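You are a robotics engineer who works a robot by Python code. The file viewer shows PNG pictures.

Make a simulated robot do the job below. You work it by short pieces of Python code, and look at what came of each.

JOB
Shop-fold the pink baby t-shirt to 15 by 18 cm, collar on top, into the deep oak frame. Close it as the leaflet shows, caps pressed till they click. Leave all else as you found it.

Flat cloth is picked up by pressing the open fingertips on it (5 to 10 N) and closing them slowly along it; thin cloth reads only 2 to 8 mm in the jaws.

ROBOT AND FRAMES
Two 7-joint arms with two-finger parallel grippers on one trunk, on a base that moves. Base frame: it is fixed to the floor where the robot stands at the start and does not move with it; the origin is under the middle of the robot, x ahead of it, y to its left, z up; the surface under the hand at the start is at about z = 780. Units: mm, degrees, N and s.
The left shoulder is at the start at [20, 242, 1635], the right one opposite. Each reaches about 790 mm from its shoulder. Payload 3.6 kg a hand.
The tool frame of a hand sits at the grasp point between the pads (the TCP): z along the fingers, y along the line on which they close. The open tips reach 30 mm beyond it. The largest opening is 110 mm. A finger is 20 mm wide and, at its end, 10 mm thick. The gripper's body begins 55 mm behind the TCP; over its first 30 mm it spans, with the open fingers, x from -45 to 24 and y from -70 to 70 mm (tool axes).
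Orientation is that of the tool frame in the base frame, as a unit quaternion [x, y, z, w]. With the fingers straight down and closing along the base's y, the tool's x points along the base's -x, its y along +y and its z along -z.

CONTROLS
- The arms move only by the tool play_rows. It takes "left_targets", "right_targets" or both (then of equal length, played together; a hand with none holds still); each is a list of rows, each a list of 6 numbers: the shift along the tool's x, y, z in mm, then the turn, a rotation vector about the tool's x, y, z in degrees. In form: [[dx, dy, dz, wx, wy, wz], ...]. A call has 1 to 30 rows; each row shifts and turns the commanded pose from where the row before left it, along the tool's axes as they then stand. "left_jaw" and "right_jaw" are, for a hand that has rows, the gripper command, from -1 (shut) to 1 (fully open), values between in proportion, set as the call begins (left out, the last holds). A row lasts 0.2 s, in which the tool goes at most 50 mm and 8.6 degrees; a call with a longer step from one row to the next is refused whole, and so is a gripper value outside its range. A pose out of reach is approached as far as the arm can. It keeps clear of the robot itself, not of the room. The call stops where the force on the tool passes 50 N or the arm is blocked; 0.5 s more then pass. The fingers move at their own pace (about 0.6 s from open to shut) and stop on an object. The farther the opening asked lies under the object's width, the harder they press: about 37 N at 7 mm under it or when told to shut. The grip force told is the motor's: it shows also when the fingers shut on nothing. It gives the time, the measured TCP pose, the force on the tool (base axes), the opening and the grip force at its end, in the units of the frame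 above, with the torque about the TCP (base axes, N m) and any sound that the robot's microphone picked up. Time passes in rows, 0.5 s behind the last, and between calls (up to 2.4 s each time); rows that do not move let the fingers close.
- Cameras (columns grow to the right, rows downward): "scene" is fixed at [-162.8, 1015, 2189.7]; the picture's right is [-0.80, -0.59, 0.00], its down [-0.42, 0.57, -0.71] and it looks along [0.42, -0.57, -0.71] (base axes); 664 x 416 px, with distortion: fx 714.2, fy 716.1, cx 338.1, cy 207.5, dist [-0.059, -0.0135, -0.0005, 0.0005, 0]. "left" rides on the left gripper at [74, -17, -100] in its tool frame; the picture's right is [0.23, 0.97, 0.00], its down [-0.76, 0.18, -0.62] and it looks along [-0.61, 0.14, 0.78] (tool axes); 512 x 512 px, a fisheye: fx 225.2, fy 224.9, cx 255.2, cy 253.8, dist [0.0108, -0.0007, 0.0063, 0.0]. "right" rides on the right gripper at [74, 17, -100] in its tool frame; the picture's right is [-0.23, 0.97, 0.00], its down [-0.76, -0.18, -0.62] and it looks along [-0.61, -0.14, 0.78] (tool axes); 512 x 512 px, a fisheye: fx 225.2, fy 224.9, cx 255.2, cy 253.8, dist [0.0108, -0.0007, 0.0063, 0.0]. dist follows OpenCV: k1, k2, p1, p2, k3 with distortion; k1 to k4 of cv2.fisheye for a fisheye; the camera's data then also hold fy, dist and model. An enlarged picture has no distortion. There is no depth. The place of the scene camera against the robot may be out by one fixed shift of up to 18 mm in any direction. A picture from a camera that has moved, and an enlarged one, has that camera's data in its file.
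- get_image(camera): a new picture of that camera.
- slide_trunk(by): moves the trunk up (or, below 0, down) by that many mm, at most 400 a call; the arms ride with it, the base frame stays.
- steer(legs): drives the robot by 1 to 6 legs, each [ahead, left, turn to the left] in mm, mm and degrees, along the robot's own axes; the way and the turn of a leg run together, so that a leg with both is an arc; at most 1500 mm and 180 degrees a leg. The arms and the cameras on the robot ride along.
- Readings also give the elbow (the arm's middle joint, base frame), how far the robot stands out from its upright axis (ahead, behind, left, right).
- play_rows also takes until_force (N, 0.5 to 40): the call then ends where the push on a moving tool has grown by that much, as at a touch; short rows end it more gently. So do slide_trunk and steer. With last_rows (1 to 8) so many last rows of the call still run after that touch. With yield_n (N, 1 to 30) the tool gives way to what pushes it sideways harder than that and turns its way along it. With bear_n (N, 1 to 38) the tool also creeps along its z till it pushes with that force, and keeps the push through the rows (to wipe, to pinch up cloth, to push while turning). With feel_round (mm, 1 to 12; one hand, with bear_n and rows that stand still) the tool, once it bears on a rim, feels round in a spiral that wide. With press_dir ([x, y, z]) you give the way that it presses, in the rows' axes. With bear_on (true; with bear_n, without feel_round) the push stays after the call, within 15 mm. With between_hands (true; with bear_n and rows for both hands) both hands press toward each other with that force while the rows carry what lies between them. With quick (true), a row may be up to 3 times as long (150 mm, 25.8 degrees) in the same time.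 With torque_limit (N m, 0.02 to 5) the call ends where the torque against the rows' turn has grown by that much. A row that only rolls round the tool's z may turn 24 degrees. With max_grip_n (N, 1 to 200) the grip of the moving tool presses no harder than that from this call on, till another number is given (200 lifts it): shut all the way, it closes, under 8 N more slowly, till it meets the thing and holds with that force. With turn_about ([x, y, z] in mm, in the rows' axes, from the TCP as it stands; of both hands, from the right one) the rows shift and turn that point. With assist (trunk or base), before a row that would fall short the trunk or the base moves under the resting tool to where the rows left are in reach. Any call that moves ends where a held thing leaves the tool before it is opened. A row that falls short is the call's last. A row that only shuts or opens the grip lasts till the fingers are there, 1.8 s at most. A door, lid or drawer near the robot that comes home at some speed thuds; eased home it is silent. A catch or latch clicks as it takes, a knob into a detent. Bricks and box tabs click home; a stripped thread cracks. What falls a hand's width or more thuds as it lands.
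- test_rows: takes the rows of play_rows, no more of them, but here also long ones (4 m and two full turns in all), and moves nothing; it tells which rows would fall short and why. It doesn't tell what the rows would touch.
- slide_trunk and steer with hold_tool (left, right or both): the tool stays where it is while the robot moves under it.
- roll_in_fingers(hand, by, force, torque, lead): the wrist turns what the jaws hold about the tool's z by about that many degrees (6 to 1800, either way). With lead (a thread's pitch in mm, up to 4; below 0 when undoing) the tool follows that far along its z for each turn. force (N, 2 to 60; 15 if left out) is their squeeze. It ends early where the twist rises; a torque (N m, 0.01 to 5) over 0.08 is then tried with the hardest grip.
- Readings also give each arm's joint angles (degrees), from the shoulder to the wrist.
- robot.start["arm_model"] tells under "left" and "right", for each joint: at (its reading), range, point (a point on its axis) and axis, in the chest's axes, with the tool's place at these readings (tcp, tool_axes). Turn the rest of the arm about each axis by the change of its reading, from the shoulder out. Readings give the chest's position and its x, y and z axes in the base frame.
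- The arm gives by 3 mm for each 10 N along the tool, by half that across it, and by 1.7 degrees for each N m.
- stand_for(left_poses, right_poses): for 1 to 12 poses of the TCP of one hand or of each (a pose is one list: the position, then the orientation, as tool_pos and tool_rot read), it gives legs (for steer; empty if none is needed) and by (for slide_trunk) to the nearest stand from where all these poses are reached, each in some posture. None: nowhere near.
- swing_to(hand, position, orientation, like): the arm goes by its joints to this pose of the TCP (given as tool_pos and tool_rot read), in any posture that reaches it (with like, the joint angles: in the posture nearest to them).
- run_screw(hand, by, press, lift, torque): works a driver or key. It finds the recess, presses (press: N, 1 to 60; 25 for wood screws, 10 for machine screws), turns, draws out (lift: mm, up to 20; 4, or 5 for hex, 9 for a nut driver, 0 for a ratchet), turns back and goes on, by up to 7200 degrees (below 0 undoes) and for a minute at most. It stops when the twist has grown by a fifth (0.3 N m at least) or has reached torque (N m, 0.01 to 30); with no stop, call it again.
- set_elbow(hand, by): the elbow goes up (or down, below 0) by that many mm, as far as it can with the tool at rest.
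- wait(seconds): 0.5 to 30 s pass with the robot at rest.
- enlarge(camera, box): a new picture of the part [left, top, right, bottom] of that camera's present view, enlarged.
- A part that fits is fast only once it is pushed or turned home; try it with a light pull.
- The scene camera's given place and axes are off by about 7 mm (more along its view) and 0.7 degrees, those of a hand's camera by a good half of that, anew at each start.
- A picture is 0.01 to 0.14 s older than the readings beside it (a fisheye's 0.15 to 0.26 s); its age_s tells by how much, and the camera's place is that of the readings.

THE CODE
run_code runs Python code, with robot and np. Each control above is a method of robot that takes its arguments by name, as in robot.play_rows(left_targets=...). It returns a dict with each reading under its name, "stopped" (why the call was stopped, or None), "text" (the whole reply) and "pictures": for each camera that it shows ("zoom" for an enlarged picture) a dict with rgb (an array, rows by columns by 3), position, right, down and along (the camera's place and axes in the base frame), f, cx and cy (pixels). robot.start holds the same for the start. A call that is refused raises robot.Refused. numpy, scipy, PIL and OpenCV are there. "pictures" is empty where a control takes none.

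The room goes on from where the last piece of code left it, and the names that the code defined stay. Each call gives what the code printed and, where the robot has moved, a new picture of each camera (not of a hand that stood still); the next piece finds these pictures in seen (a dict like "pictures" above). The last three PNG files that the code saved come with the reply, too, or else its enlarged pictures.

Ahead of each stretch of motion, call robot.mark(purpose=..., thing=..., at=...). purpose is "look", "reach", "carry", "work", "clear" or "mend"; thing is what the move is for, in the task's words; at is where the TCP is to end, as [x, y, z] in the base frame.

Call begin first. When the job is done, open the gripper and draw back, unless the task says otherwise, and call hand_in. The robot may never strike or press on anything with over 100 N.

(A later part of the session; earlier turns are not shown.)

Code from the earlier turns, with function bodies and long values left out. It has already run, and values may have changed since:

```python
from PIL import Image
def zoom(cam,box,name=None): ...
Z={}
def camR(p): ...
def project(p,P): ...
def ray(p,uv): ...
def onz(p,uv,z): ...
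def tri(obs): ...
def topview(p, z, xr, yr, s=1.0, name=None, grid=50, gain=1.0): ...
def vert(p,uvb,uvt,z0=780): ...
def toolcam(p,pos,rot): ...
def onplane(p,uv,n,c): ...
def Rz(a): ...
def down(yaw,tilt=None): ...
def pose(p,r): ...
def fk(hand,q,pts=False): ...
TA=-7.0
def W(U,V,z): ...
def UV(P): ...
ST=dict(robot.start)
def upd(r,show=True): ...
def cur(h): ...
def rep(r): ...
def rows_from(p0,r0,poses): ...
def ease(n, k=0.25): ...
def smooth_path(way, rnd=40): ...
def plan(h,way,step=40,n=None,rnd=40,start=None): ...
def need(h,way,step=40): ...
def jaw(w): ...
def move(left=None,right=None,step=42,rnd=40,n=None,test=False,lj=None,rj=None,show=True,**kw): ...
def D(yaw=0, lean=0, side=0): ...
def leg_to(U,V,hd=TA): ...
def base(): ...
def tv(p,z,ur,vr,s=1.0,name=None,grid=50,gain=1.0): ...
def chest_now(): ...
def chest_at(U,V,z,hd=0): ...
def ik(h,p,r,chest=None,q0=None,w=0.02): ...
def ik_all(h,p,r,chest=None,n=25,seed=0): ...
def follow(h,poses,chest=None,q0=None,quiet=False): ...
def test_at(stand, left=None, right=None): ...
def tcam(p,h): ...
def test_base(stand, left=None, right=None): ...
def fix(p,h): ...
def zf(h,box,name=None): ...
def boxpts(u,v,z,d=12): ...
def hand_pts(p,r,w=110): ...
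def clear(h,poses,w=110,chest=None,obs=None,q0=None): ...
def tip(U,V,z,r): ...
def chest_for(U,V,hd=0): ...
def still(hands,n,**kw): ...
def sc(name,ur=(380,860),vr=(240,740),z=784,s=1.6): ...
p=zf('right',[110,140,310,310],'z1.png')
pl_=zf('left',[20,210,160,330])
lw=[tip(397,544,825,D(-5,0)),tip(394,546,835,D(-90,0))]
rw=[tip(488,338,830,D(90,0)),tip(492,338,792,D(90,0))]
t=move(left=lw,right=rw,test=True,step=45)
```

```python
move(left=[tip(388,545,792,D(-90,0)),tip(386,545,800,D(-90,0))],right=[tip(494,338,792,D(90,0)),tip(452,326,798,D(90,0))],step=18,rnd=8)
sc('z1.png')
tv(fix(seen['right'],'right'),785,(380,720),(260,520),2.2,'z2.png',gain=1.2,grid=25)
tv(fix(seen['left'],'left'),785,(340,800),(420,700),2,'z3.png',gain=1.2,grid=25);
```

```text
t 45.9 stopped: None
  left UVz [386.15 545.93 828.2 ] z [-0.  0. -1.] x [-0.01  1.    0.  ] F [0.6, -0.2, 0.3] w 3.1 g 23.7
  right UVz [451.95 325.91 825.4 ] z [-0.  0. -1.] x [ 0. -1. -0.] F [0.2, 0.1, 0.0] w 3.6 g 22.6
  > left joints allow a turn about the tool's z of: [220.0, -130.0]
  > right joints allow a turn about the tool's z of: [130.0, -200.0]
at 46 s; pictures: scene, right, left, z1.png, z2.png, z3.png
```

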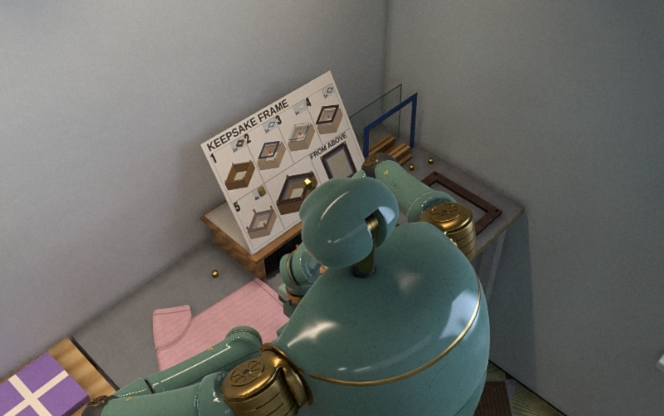

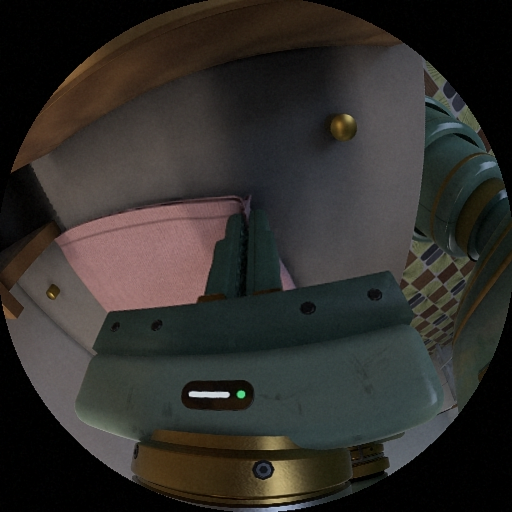

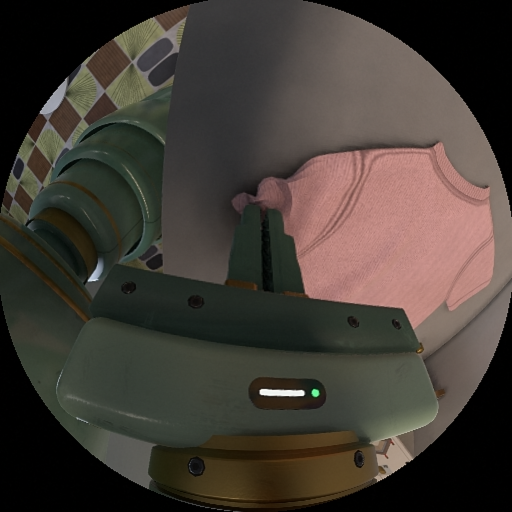

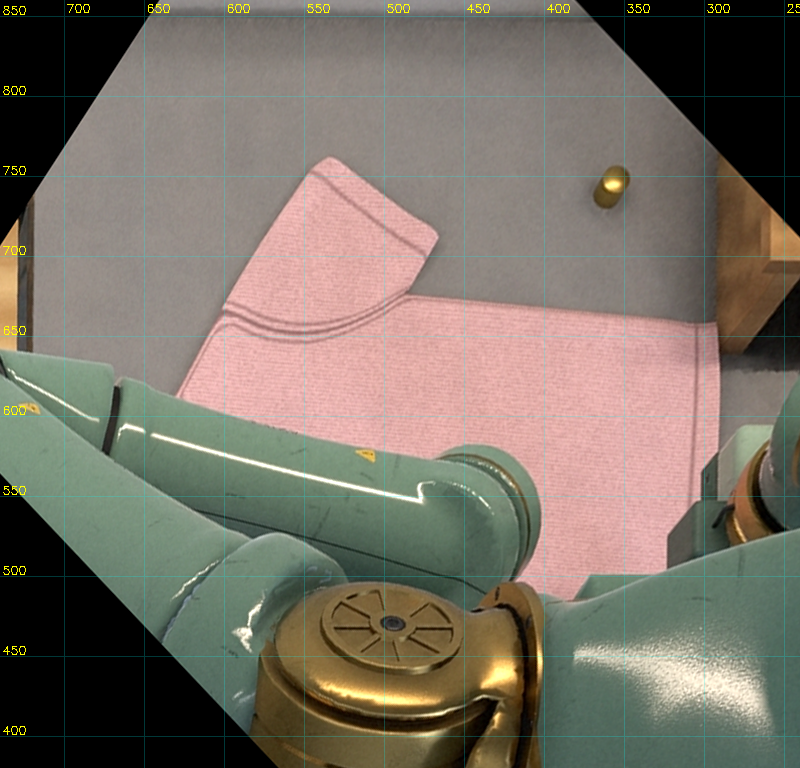

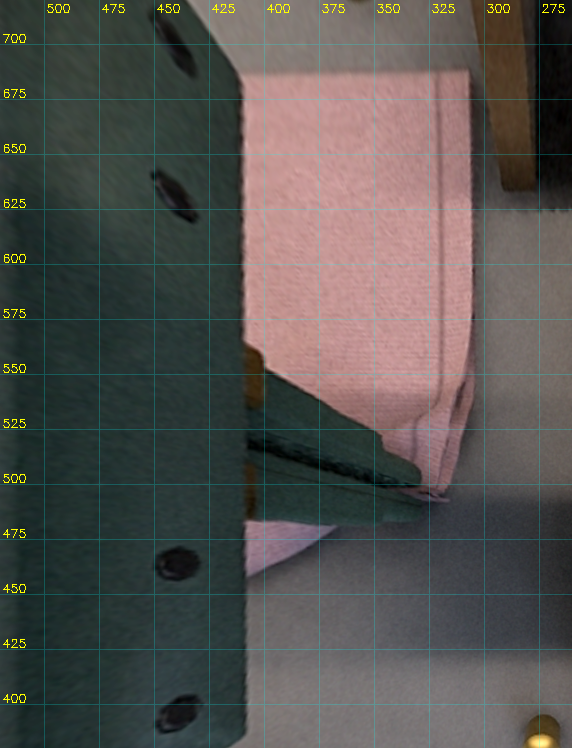

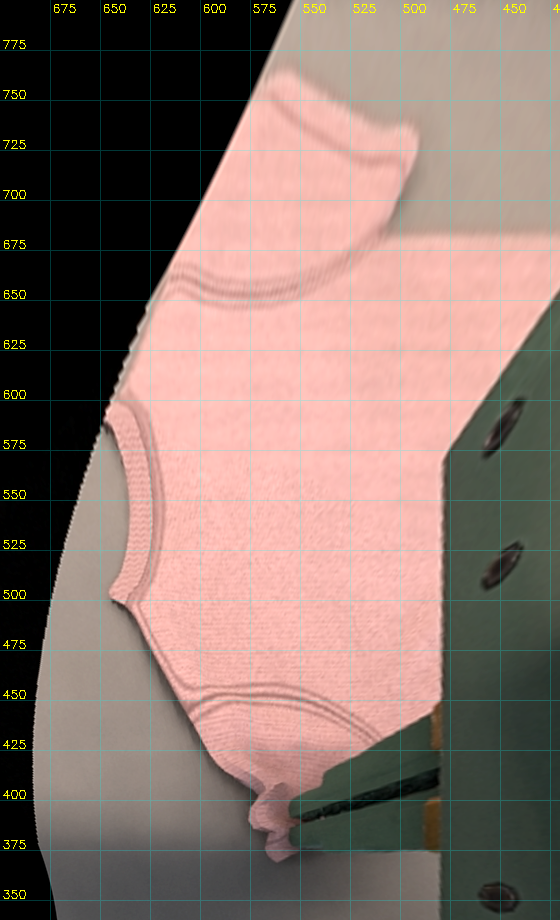

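```python
def img(h):
    p=robot.get_image(camera=h)['pictures'][h]; return p if h=='scene' else fix(p,h)
tv(img('right'),785,(380,720),(260,520),2.2,'z1.png',gain=1.2,grid=25)
zoom('right',[190,165,320,295],'z2.png')
tv(img('left'),785,(340,800),(380,700),2,'z3.png',gain=1.2,grid=25);
```

```text
at 46 s; pictures: z1.png, z2.png, z3.png
```

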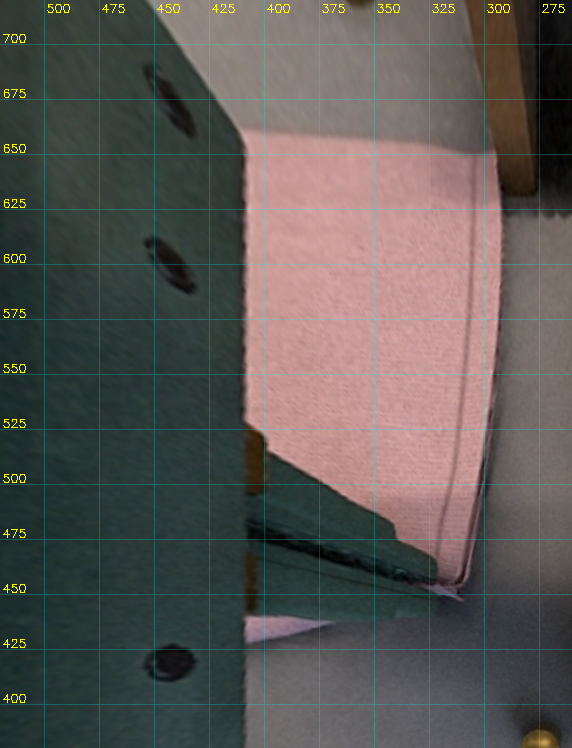

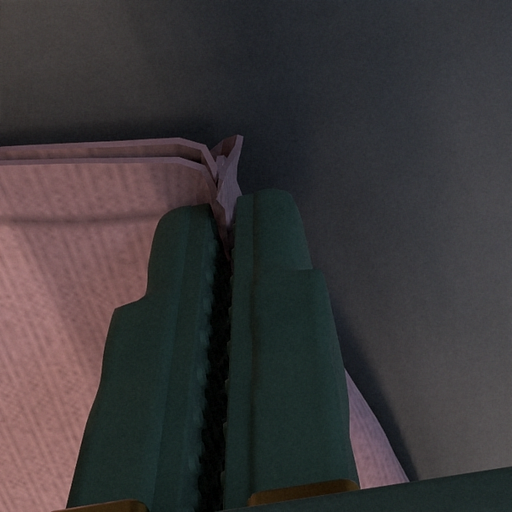

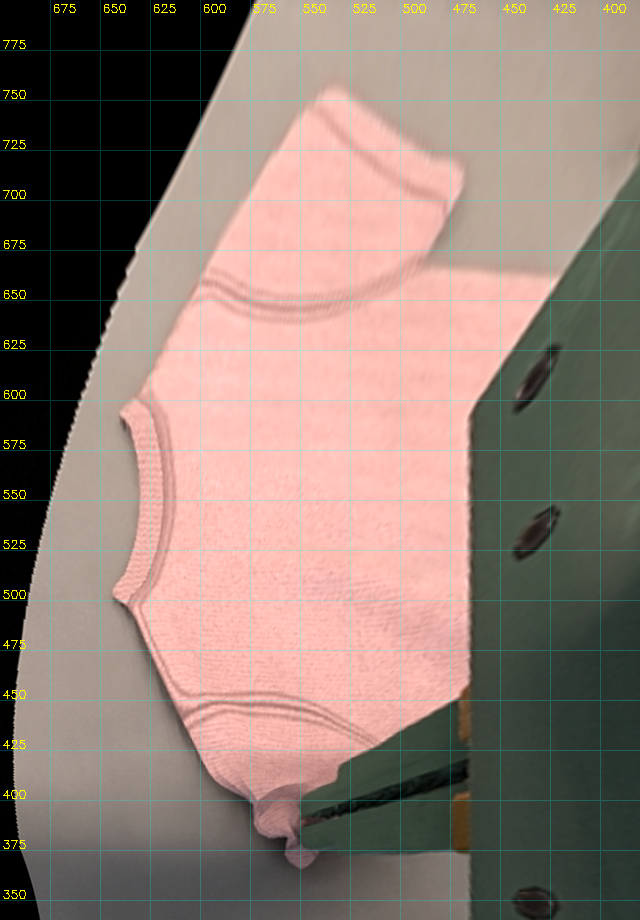

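```python
move(left=[tip(364,563,795,D(-90,0))],right=[tip(446,343,795,D(90,0))],step=14,show=False)
still(['right'],2,right_jaw=jaw(26))
move(right=[tip(425,343,794,D(90,0)),tip(412,343,820,D(90,0))],step=18,rnd=8)
sc('z1.png')
tv(img('right'),785,(340,720),(260,520),2.2,'z2.png',gain=1.2,grid=25)
zoom('right',[150,140,340,310],'z3.png');
```

```text
t 47.8 stopped: None
  left UVz [364.4 562.2 825.4] z [ 0.01 -0.01 -1.  ] x [ 0.    1.   -0.01] F [0.1, 0.0, 0.0] w 3.1 g 24.3
  right UVz [446.78 343.41 824.9 ] z [-0.01 -0.   -1.  ] x [-0.01 -1.    0.  ] F [-0.2, 0.0, -0.1] w 25.4 g 0.1
  > right joints allow a turn about the tool's z of: [130.0, -210.0]
t 49.1 stopped: None
  left UVz [364.19 563.08 824.9 ] z [ 0.01 -0.01 -1.  ] x [ 0.    1.   -0.01] F [0.0, 0.0, 0.2] w 3.1 g 23.8
  right UVz [410.96 342.23 849.5 ] z [ 0.  0. -1.] x [-0. -1. -0.] F [-0.2, 0.3, -0.1] w 25.4 g 0.1
  > right joints allow a turn about the tool's z of: [120.0, -220.0]
at 49 s; pictures: scene, right, left, z1.png, z2.png, z3.png
```

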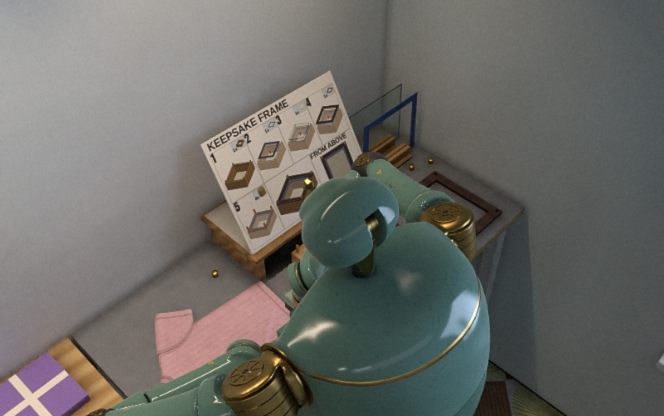

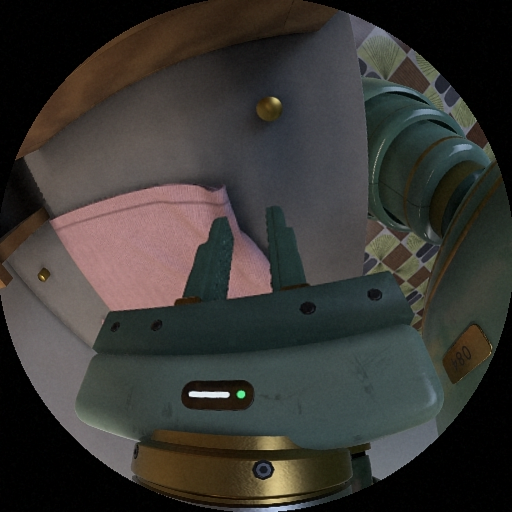

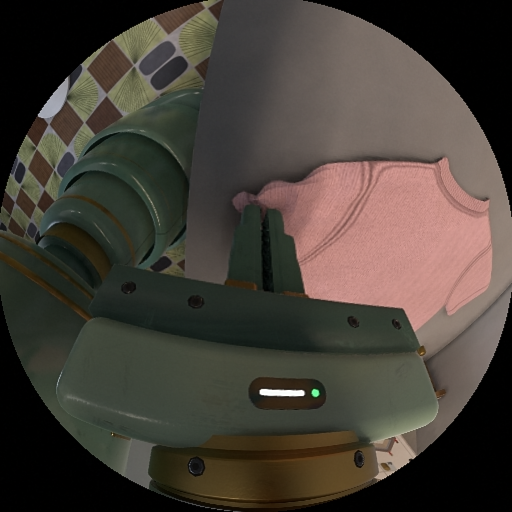

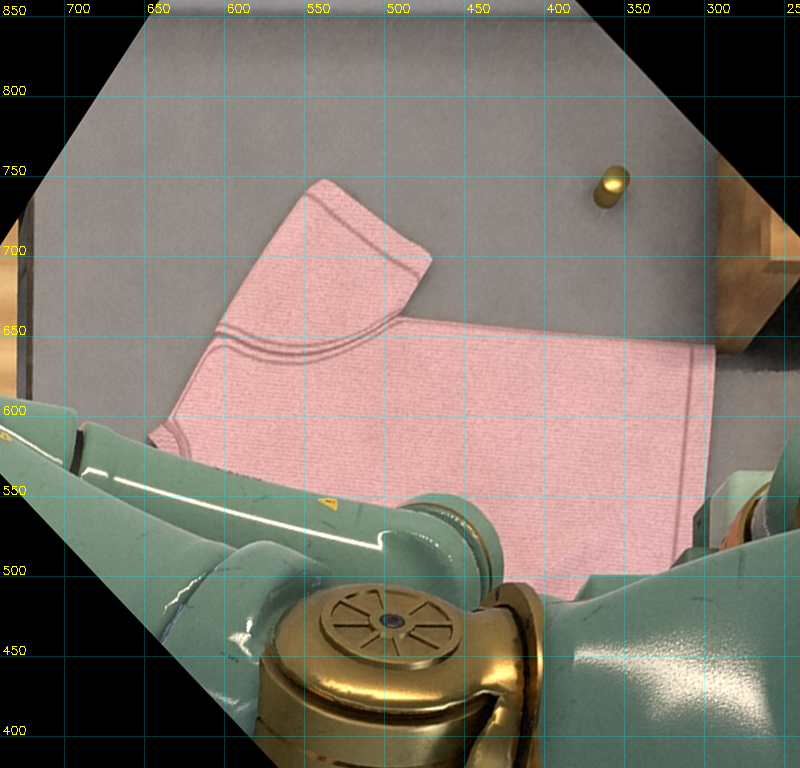

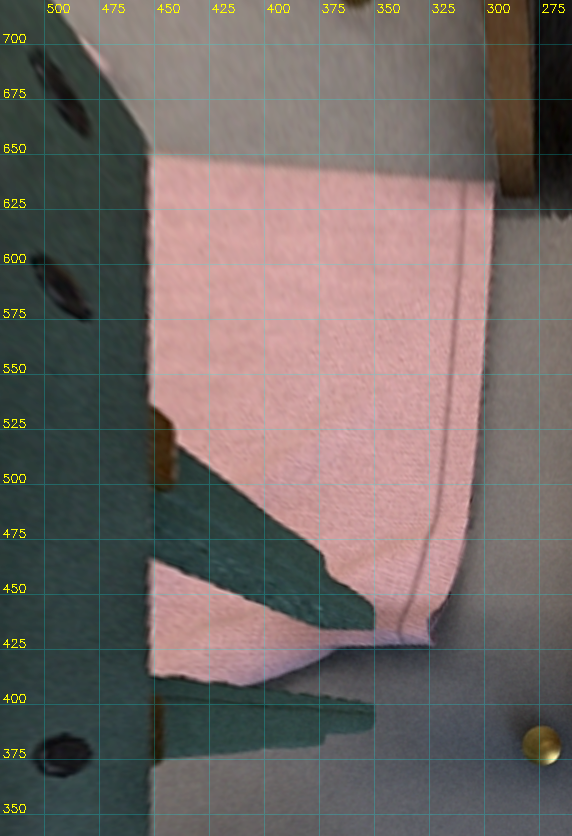

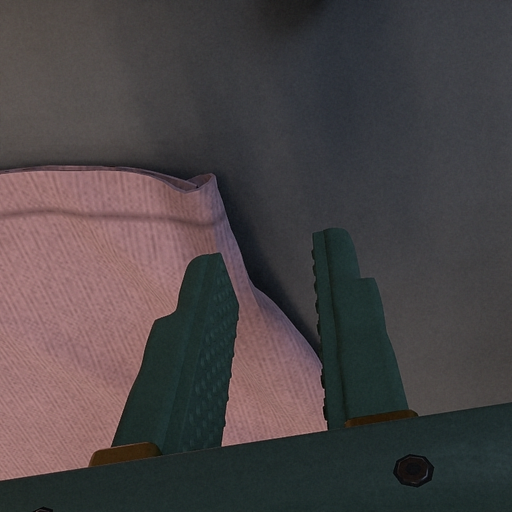

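```python
p=zoom('right',[190,170,250,230]); Image.fromarray(np.clip(p['rgb']*2.0,0,255).astype(np.uint8)).save('z1.png')
p=zoom('right',[205,175,240,210]); Image.fromarray(np.clip(p['rgb']*2.2,0,255).astype(np.uint8)).save('z2.png')
p=zoom('right',[215,205,295,300]); Image.fromarray(np.clip(p['rgb']*2.0,0,255).astype(np.uint8)).save('z3.png')
```

```text
at 49 s; pictures: z1.png, z2.png, z3.png
```

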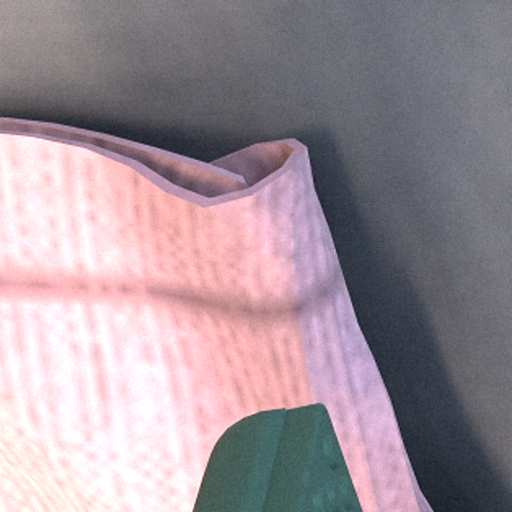

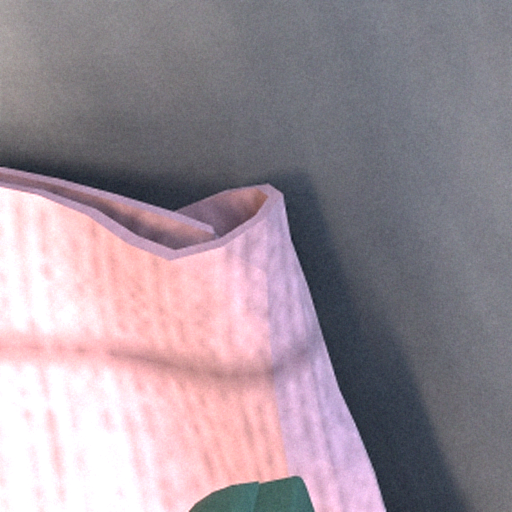

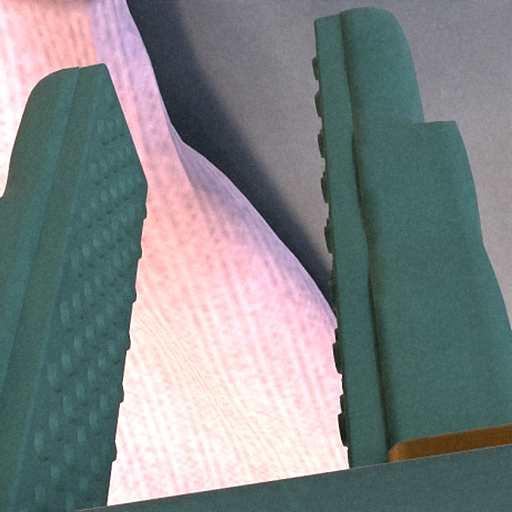

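```python
robot.mark(purpose="mend",thing="pink baby t-shirt: free the tucked hem corner",at=list(W(440,345,813)))
move(right=[tip(436,345,806,D(90,0)),tip(438,345,791,D(90,0))],step=18,rnd=8,show=False)
still(['right'],5,bear_n=7)
still(['right'],5,bear_n=7,right_jaw=-1,max_grip_n=25)
move(right=[tip(441,345,805,D(90,0,-4)),tip(460,345,842,D(90,0,-33))],step=30,rnd=8)
def bz(h,box,name,g=1.7):
    p=zoom(h,box); Image.fromarray(np.clip(p['rgb']*g,0,255).astype(np.uint8)).save(name); return p if h=='scene' else fix(p,h)
bz('right',[170,140,330,300],'z1.png'); sc('z2.png');
```

```text
t 51.8 stopped: None
  left UVz [364.01 562.96 824.9 ] z [ 0.01 -0.01 -1.  ] x [ 0.    1.   -0.01] F [0.1, 0.0, 0.3] w 3.1 g 23.5
  right UVz [439.08 345.38 814.2 ] z [ 0. -0. -1.] x [ 0. -1.  0.] F [-0.7, -0.4, 6.5] w 25.4 g 0.1
  > right joints allow a turn about the tool's z of: [130.0, -210.0]
t 53.8 stopped: None
  left UVz [363.99 563.06 825.  ] z [ 0.01 -0.01 -1.  ] x [ 0.    1.   -0.01] F [0.1, 0.1, 0.3] w 3.1 g 23.9
  right UVz [439.26 345.61 814.5 ] z [ 0.  0. -1.] x [ 0.01 -1.   -0.  ] F [0.5, 0.2, 6.3] w 4.6 g 23.5
  > right joints allow a turn about the tool's z of: [130.0, -210.0]
t 55.7 stopped: None
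  left UVz [364.33 562.8  825.  ] z [ 0.01 -0.01 -1.  ] x [ 0.    1.   -0.01] F [0.4, -0.3, 0.4] w 3.1 g 23.4
  right UVz [475.09 345.07 864.  ] z [-0.54  0.   -0.84] x [-0. -1.  0.] F [-0.2, 0.5, -0.9] w 4.3 g 22.3
  > right joints allow a turn about the tool's z of: [190.0, -220.0]
at 56 s; pictures: scene, right, z1.png, z2.png
```

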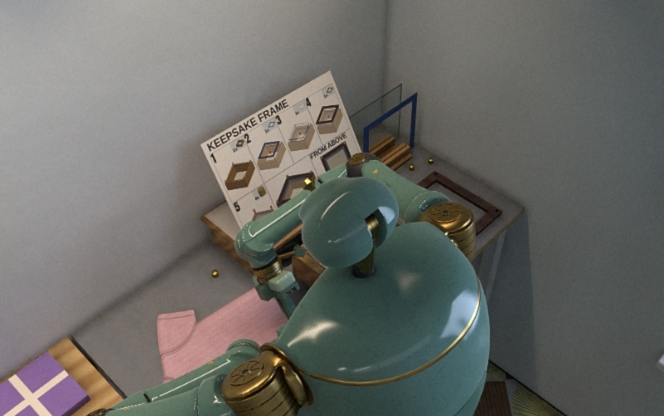

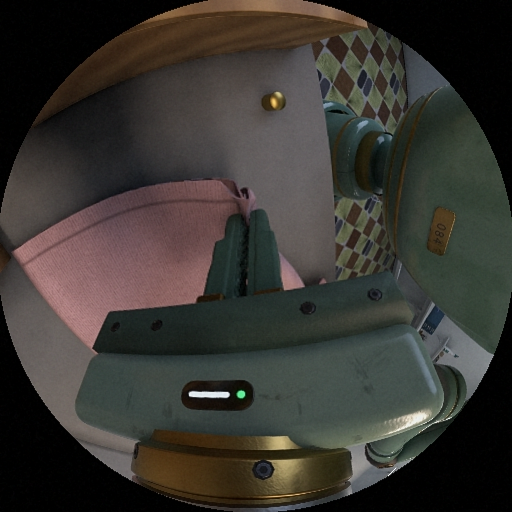

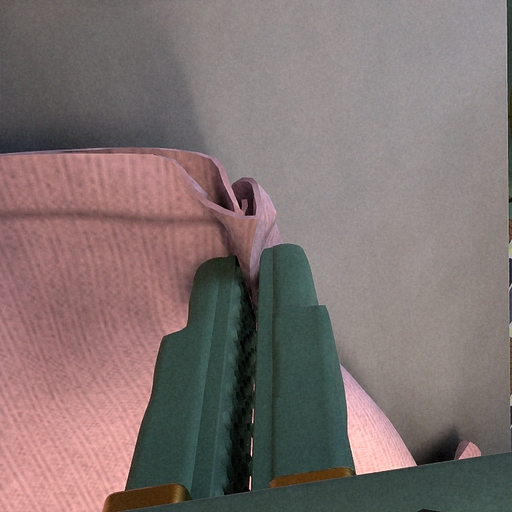

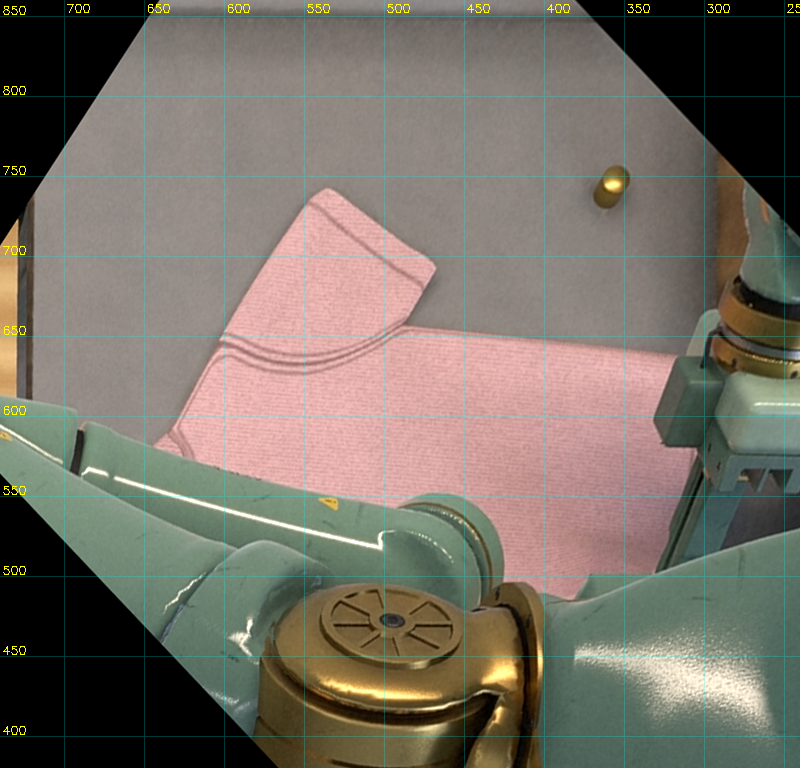

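```python
bz('right',[215,170,275,230],'z1.png',2.0); bz('right',[230,178,262,210],'z2.png',2.2); bz('left',[200,200,400,330],'z3.png');
```

```text
at 56 s; pictures: z1.png, z2.png, z3.png
```

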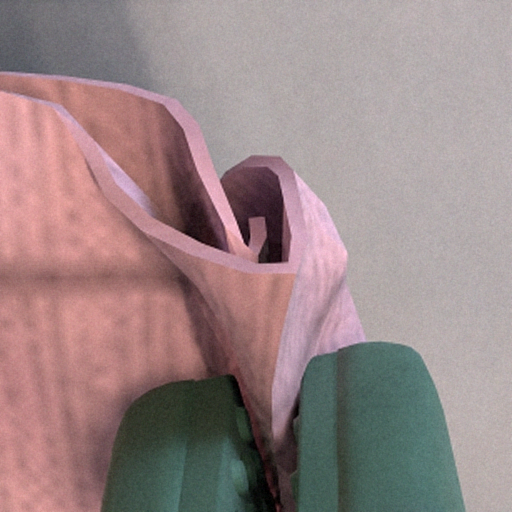

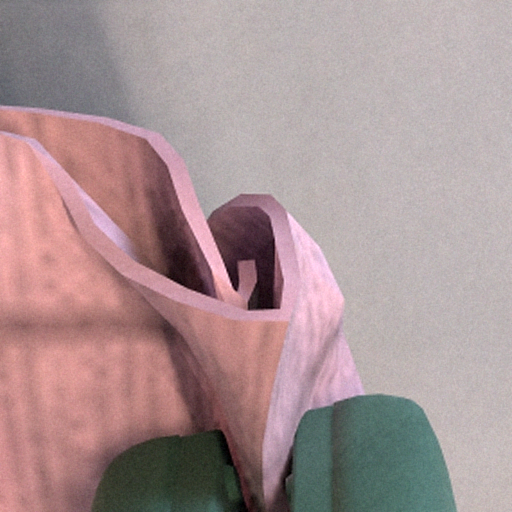

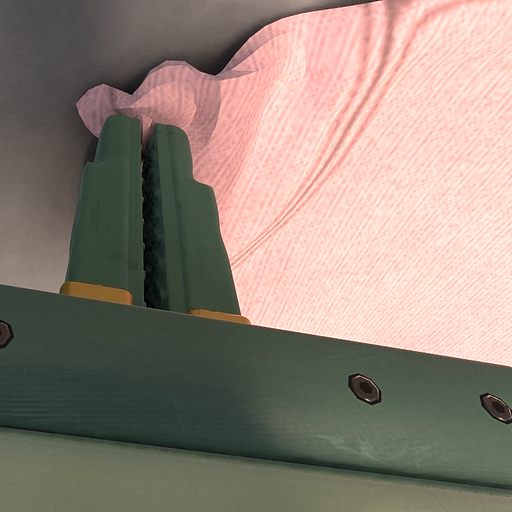

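```python
move(right=[tip(460,345,826,D(90,0,-33)),tip(478,345,808,D(90,0,-28)),tip(496,345,797,D(90,0,-15))],step=18,rnd=8)
bz('right',[180,140,340,300],'z1.png');
```

```text
t 57.8 stopped: None
  left UVz [364.33 562.8  825.  ] z [ 0.01 -0.01 -1.  ] x [ 0.    1.   -0.01] F [0.9, -1.4, 0.4] w 3.1 g 24.4
  right UVz [504.15 344.71 825.8 ] z [-0.27  0.   -0.96] x [-0. -1. -0.] F [-1.0, 1.7, -0.1] w 4.3 g 22.3
  > right joints allow a turn about the tool's z of: [190.0, -190.0]
at 58 s; pictures: scene, right, z1.png
```

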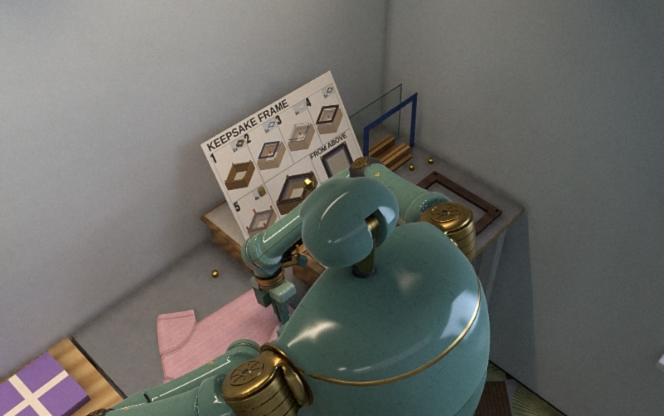

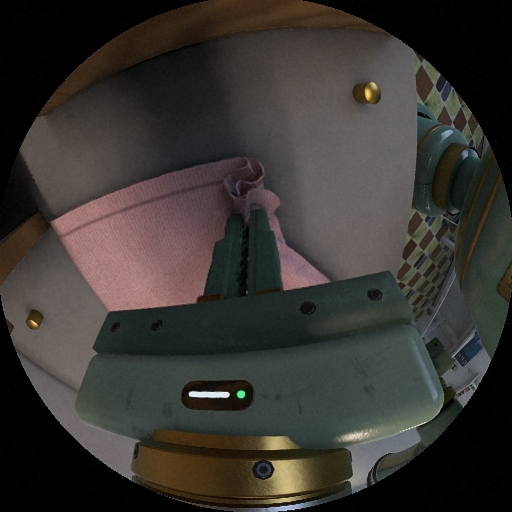

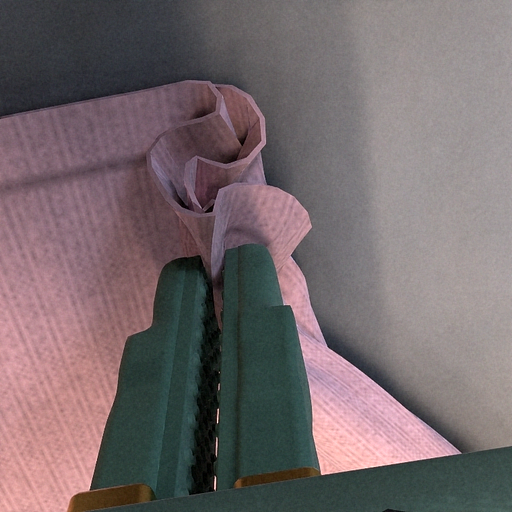

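```python
move(right=[tip(482,344,799,D(90,0,-38)),tip(460,342,797,D(90,0,-42)),tip(436,340,795,D(90,0,-42))],step=24,rnd=8)
bz('right',[180,140,340,300],'z1.png');
```

```text
t 60.2 stopped: None
  left UVz [364.19 563.08 824.9 ] z [ 0.01 -0.01 -1.  ] x [ 0.    1.   -0.01] F [0.0, 0.1, 0.3] w 3.1 g 23.7
  right UVz [455.39 339.73 817.8 ] z [-0.66 -0.   -0.75] x [-0. -1.  0.] F [0.2, -0.1, -0.2] w 4.1 g 22.2
  > right joints allow a turn about the tool's z of: [190.0, -210.0]
at 60 s; pictures: scene, right, z1.png
```

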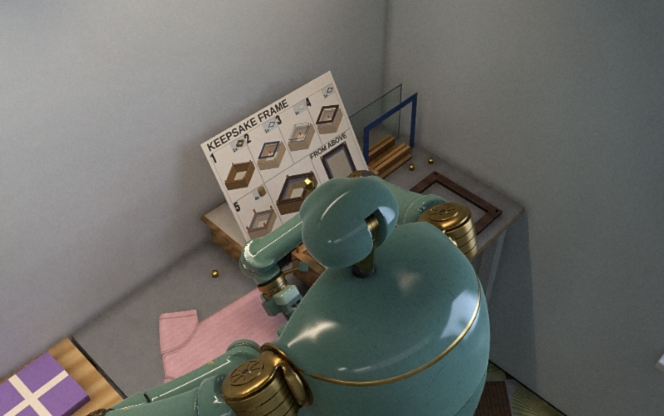

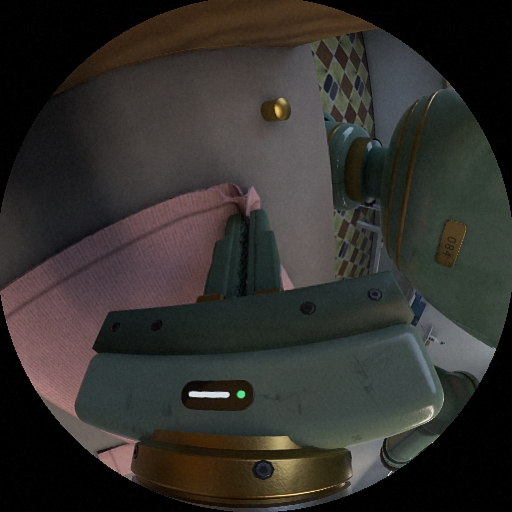

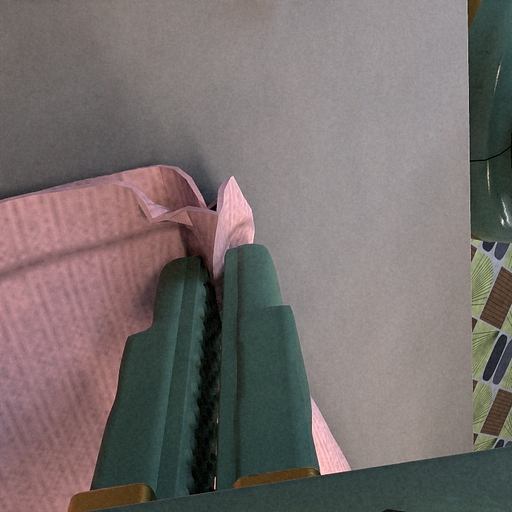

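```python
bz('right',[215,170,275,230],'z1.png',1.8); bz('left',[240,230,420,330],'z2.png',1.2); sc('z3.png');
```

```text
at 60 s; pictures: z1.png, z2.png, z3.png
```

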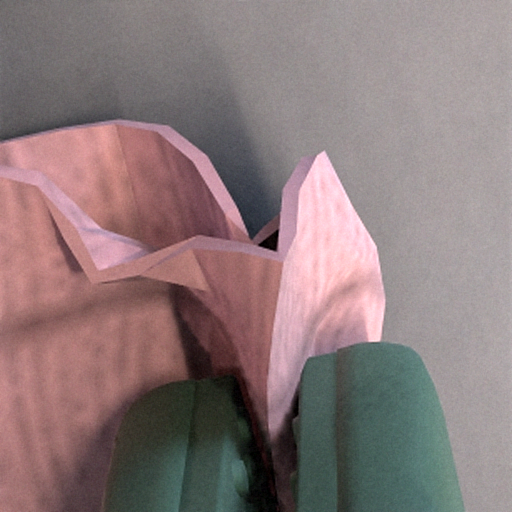

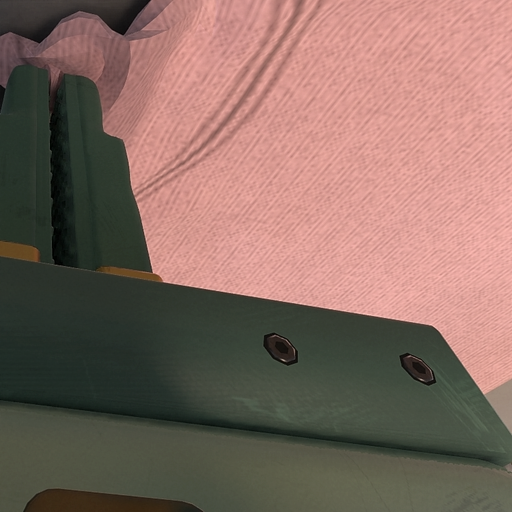

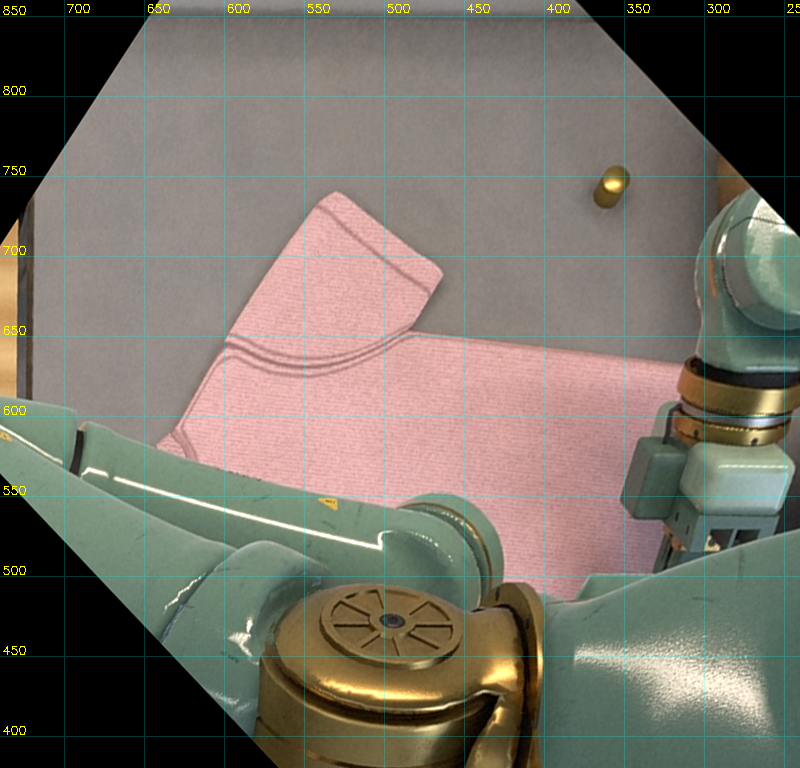

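```python
move(right=[tip(441,340,812,D(90,0,-42)),tip(448,340,832,D(90,0,-42))],step=18,rnd=6,show=False)
move(right=[tip(446,340,816,D(90,0,-42)),tip(458,340,803,D(90,0,-38)),tip(474,340,795,D(90,0,-28))],step=16,rnd=6)
bz('right',[180,140,340,300],'z1.png');
```

```text
t 63.4 stopped: None
  left UVz [364.32 562.89 824.9 ] z [ 0.01 -0.01 -1.  ] x [ 0.    1.   -0.01] F [0.2, -0.7, 0.3] w 3.1 g 23.8
  right UVz [487.13 340.5  821.3 ] z [-0.47  0.   -0.88] x [ 0. -1. -0.] F [-0.8, 0.7, 0.4] w 4.3 g 22.7
  > right joints allow a turn about the tool's z of: [200.0, -210.0]
at 63 s; pictures: scene, right, z1.png
```

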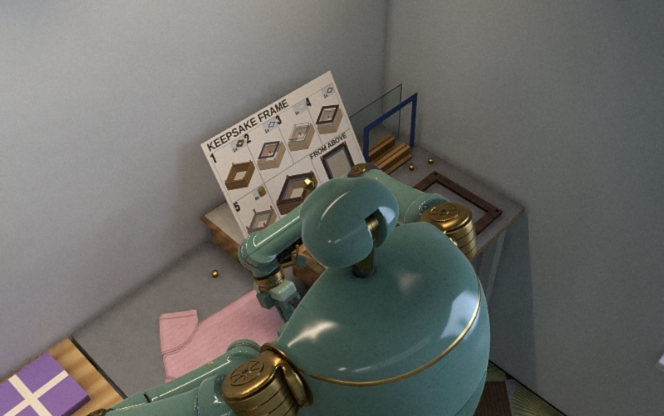

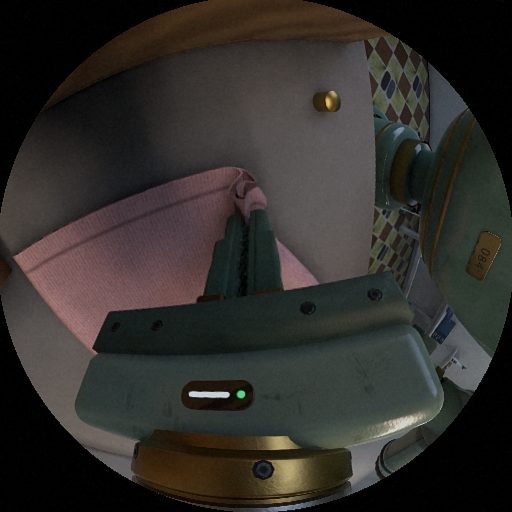

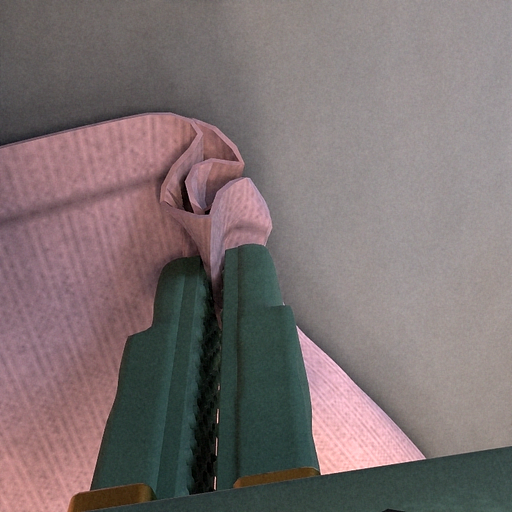

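```python
move(right=[tip(486,340,797,D(90,0,-15))],step=20,show=False)
still(['right'],2,right_jaw=jaw(22))
move(right=[tip(484,340,815,D(90,0,-8)),tip(455,342,825,D(90,0,0))],step=25,rnd=8)
p=bz('right',[150,130,330,300],'z1.png'); tv(p,785,(380,560),(280,440),4,'z2.png',grid=10,gain=1.5);
```

```text
t 65.6 stopped: None
  left UVz [364.2  562.98 824.9 ] z [ 0.01 -0.01 -1.  ] x [ 0.    1.   -0.01] F [0.1, -0.1, 0.4] w 3.1 g 23.7
  right UVz [493.92 340.23 826.  ] z [-0.26  0.   -0.97] x [ 0. -1. -0.] F [-0.2, 0.1, -0.3] w 22.1 g 0.0
  > right joints allow a turn about the tool's z of: [180.0, -190.0]
t 67.1 stopped: None
  left UVz [364.2  562.98 824.9 ] z [ 0.01 -0.01 -1.  ] x [ 0.    1.   -0.01] F [0.0, -0.1, 0.5] w 3.1 g 24.0
  right UVz [454.74 341.77 856.  ] z [ 0.01  0.   -1.  ] x [-0. -1. -0.] F [-0.5, 0.5, -0.3] w 22.1 g 0.1
  > right joints allow a turn about the tool's z of: [130.0, -210.0]
at 67 s; pictures: scene, right, z1.png, z2.png
```

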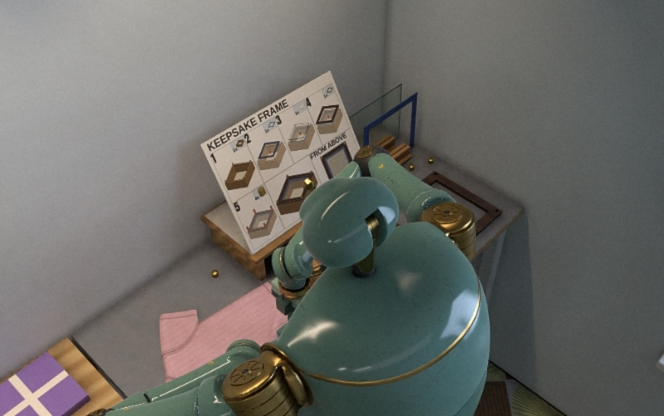

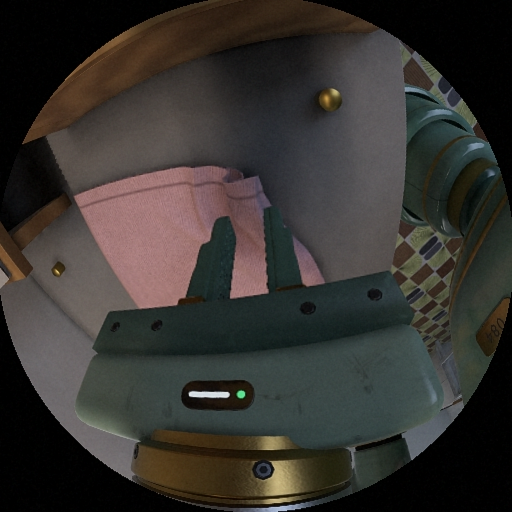

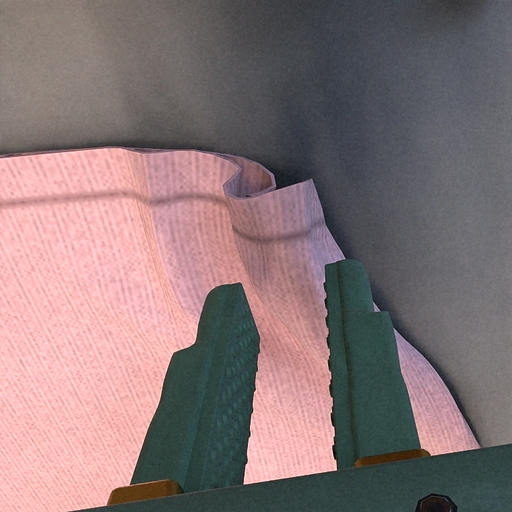

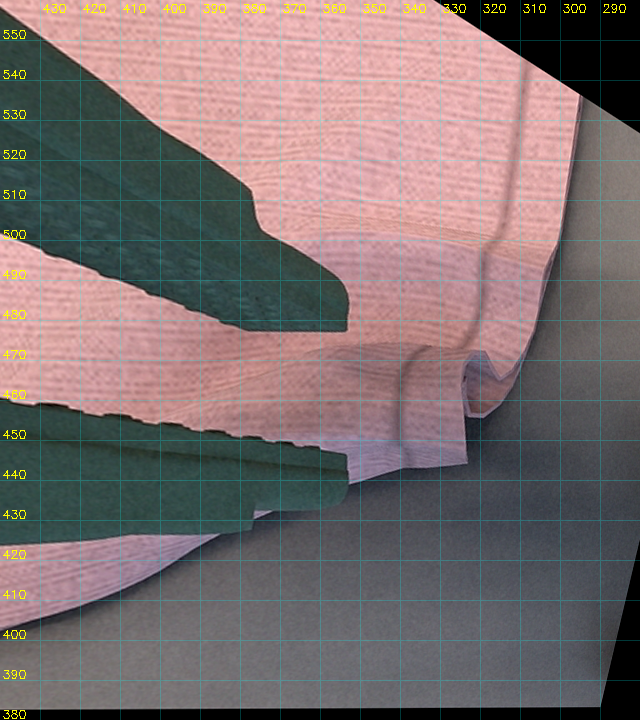

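```python
bz('right',[215,155,275,215],'z1.png',1.8); bz('right',[238,165,270,197],'z2.png',2.0); tv(img('right'),785,(340,680),(270,480),2.6,'z3.png',gain=1.2,grid=25);
```

```text
at 67 s; pictures: z1.png, z2.png, z3.png
```

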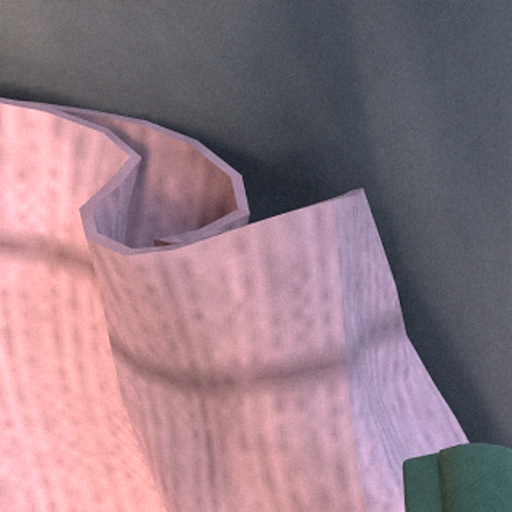

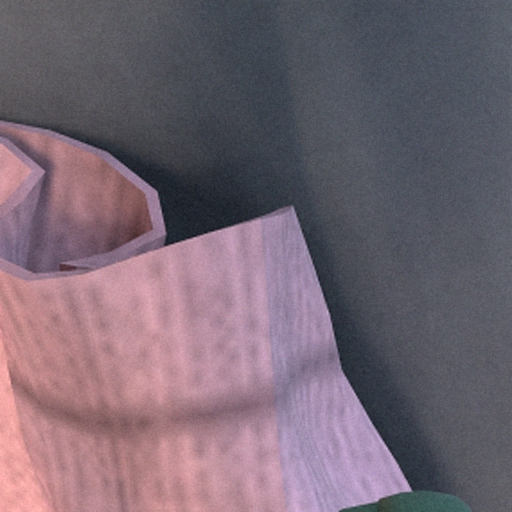

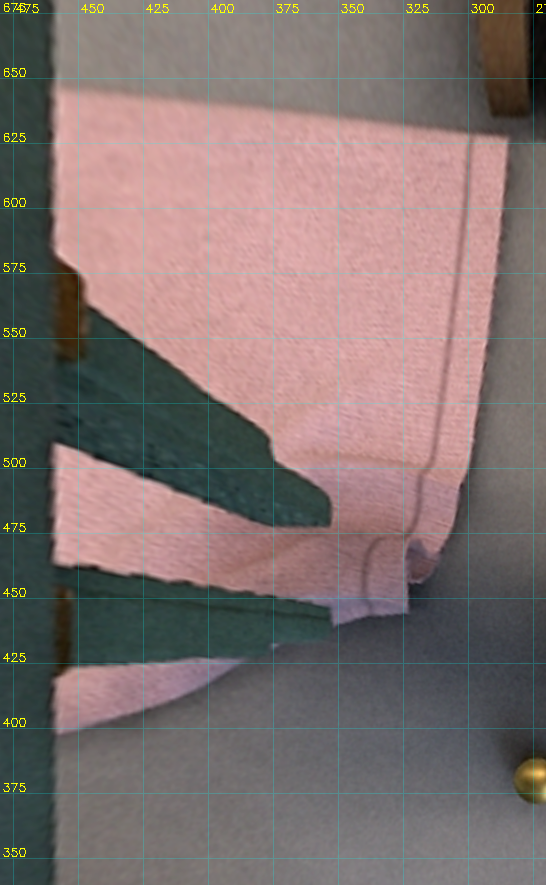

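```python
robot.mark(purpose="reach",thing="pink baby t-shirt (far sleeve and far hem corner)",at=list(W(716,526,860)))
still(['left'],2,left_jaw=jaw(22))
lw=[tip(366,562,835,D(-90,0)),tip(520,545,860,D(-90,0)),tip(712,526,835,D(-90,0))]
rw=[tip(470,335,850,D(80,0)),tip(560,325,850,D(0,0)),tip(606,314,832,D(-84,8))]
clear('right',rw+[tip(616,310,783,D(-84,8))],22)
t=move(left=lw,right=rw,test=True,step=46)
```

```text
t 67.9 stopped: None
  left UVz [364.19 562.27 825.3 ] z [ 0.01 -0.01 -1.  ] x [ 0.    1.   -0.01] F [0.0, 0.2, 0.4] w 22.1 g 0.1
  right UVz [455.24 341.83 855.6 ] z [ 0.  0. -1.] x [ 0. -1. -0.] F [0.1, 0.1, -0.2] w 22.1 g 0.0
  > left joints allow a turn about the tool's z of: [220.0, -130.0]
[470. 335. 880.] e0 [  90.   27. -109.  121.   99.  -90.   45.] elb [ 482.   58. 1152.] leaflet h177 a203 stand h143 a172 Vmin 3 bodyz 935
[560. 325. 880.] e0 [  95.   25. -111.  104.  106.  -82.  104.] elb [ 488.   65. 1176.] leaflet h100 a121 stand h72 a110 Vmin 10 bodyz 935
[606. 318. 862.] e0 [ 114.    3. -144.   89.  125.  -55.  169.] elb [ 501.  176. 1262.] leaflet h42 a78 stand h15 a76 Vmin 117 bodyz 913
[616. 314. 813.] e0 [ 105.    2. -144.   81.  121.  -54.  167.] elb [ 507.  178. 1216.] leaflet h13 a48 stand h12 a28 Vmin 117 bodyz 864
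27 rows: every row is in reach
at 68 s; pictures: scene, left
```

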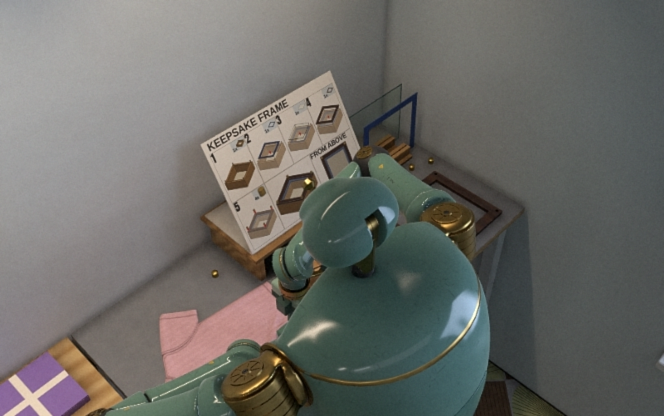

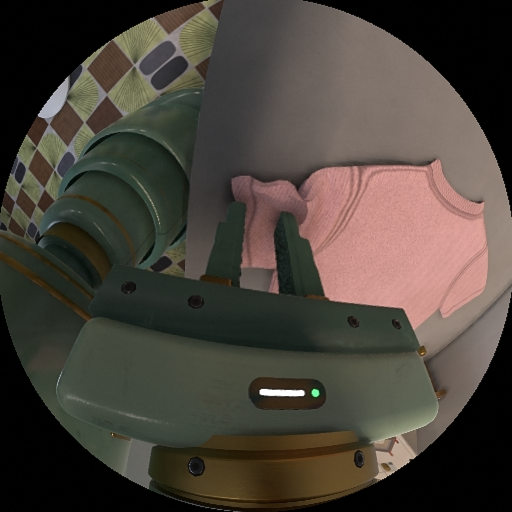

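```python
lw2=[tip(719,526,783,D(-90,0)),tip(730,555,800,D(-90,0,-10)),tip(770,560,850,D(-90,0,-25)),tip(730,560,900,D(-90,0,-25)),tip(600,560,800,D(-90,0,-35))]
rw2=[tip(616,310,783,D(-84,8)),tip(630,345,797,D(-84,12)),tip(725,350,815,D(-88,12,-10)),tip(715,350,825,D(-88,12,-20)),tip(675,350,800,D(-88,12,-35))]
clear('right',rw2,22)
x,y,h=ST['robot x, y, heading']; b=UV([x,y,0])
print(test_base((b[0],b[1],h-TA),lw+lw2,rw+rw2))
```

```text
[616. 314. 813.] e0 [ 104.    4. -141.   81.  119.  -57.  169.] elb [ 507.  170. 1209.] leaflet h13 a48 stand h12 a28 Vmin 115 bodyz 864
[629. 351. 826.] e0 [ 104.   -5. -141.   73.  127.  -64.  169.] elb [ 504.  215. 1208.] leaflet h37 a70 stand h38 a60 Vmin 117 bodyz 875
[720. 356. 844.] e0 [  99.   -8. -140.   52.  127.  -66.  162.] elb [ 501.  234. 1183.] leaflet h35 a44 stand h44 a74 Vmin 117 bodyz 883
[705. 355. 853.] e23 [ 104.   -7. -144.   63.  116.  -56.  169.] elb [ 502.  227. 1211.] leaflet h36 a55 stand h41 a75 Vmin 117 bodyz 880
[658. 355. 824.] e102 [ 100.   -6. -144.   63.  103.  -48.  169.] elb [ 503.  222. 1187.] leaflet h49 a79 stand h33 a55 Vmin 117 bodyz 832
right hand would fall short: row 7, 8 (row 7: joint 3, 7 at its end (1 is at the shoulder); short by 6.0 mm and 3.0 degrees; another posture of the arm reaches the last pose; with assist the robot looks for a place from which the rows are in reach)
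at 68 s; pictures: scene
```

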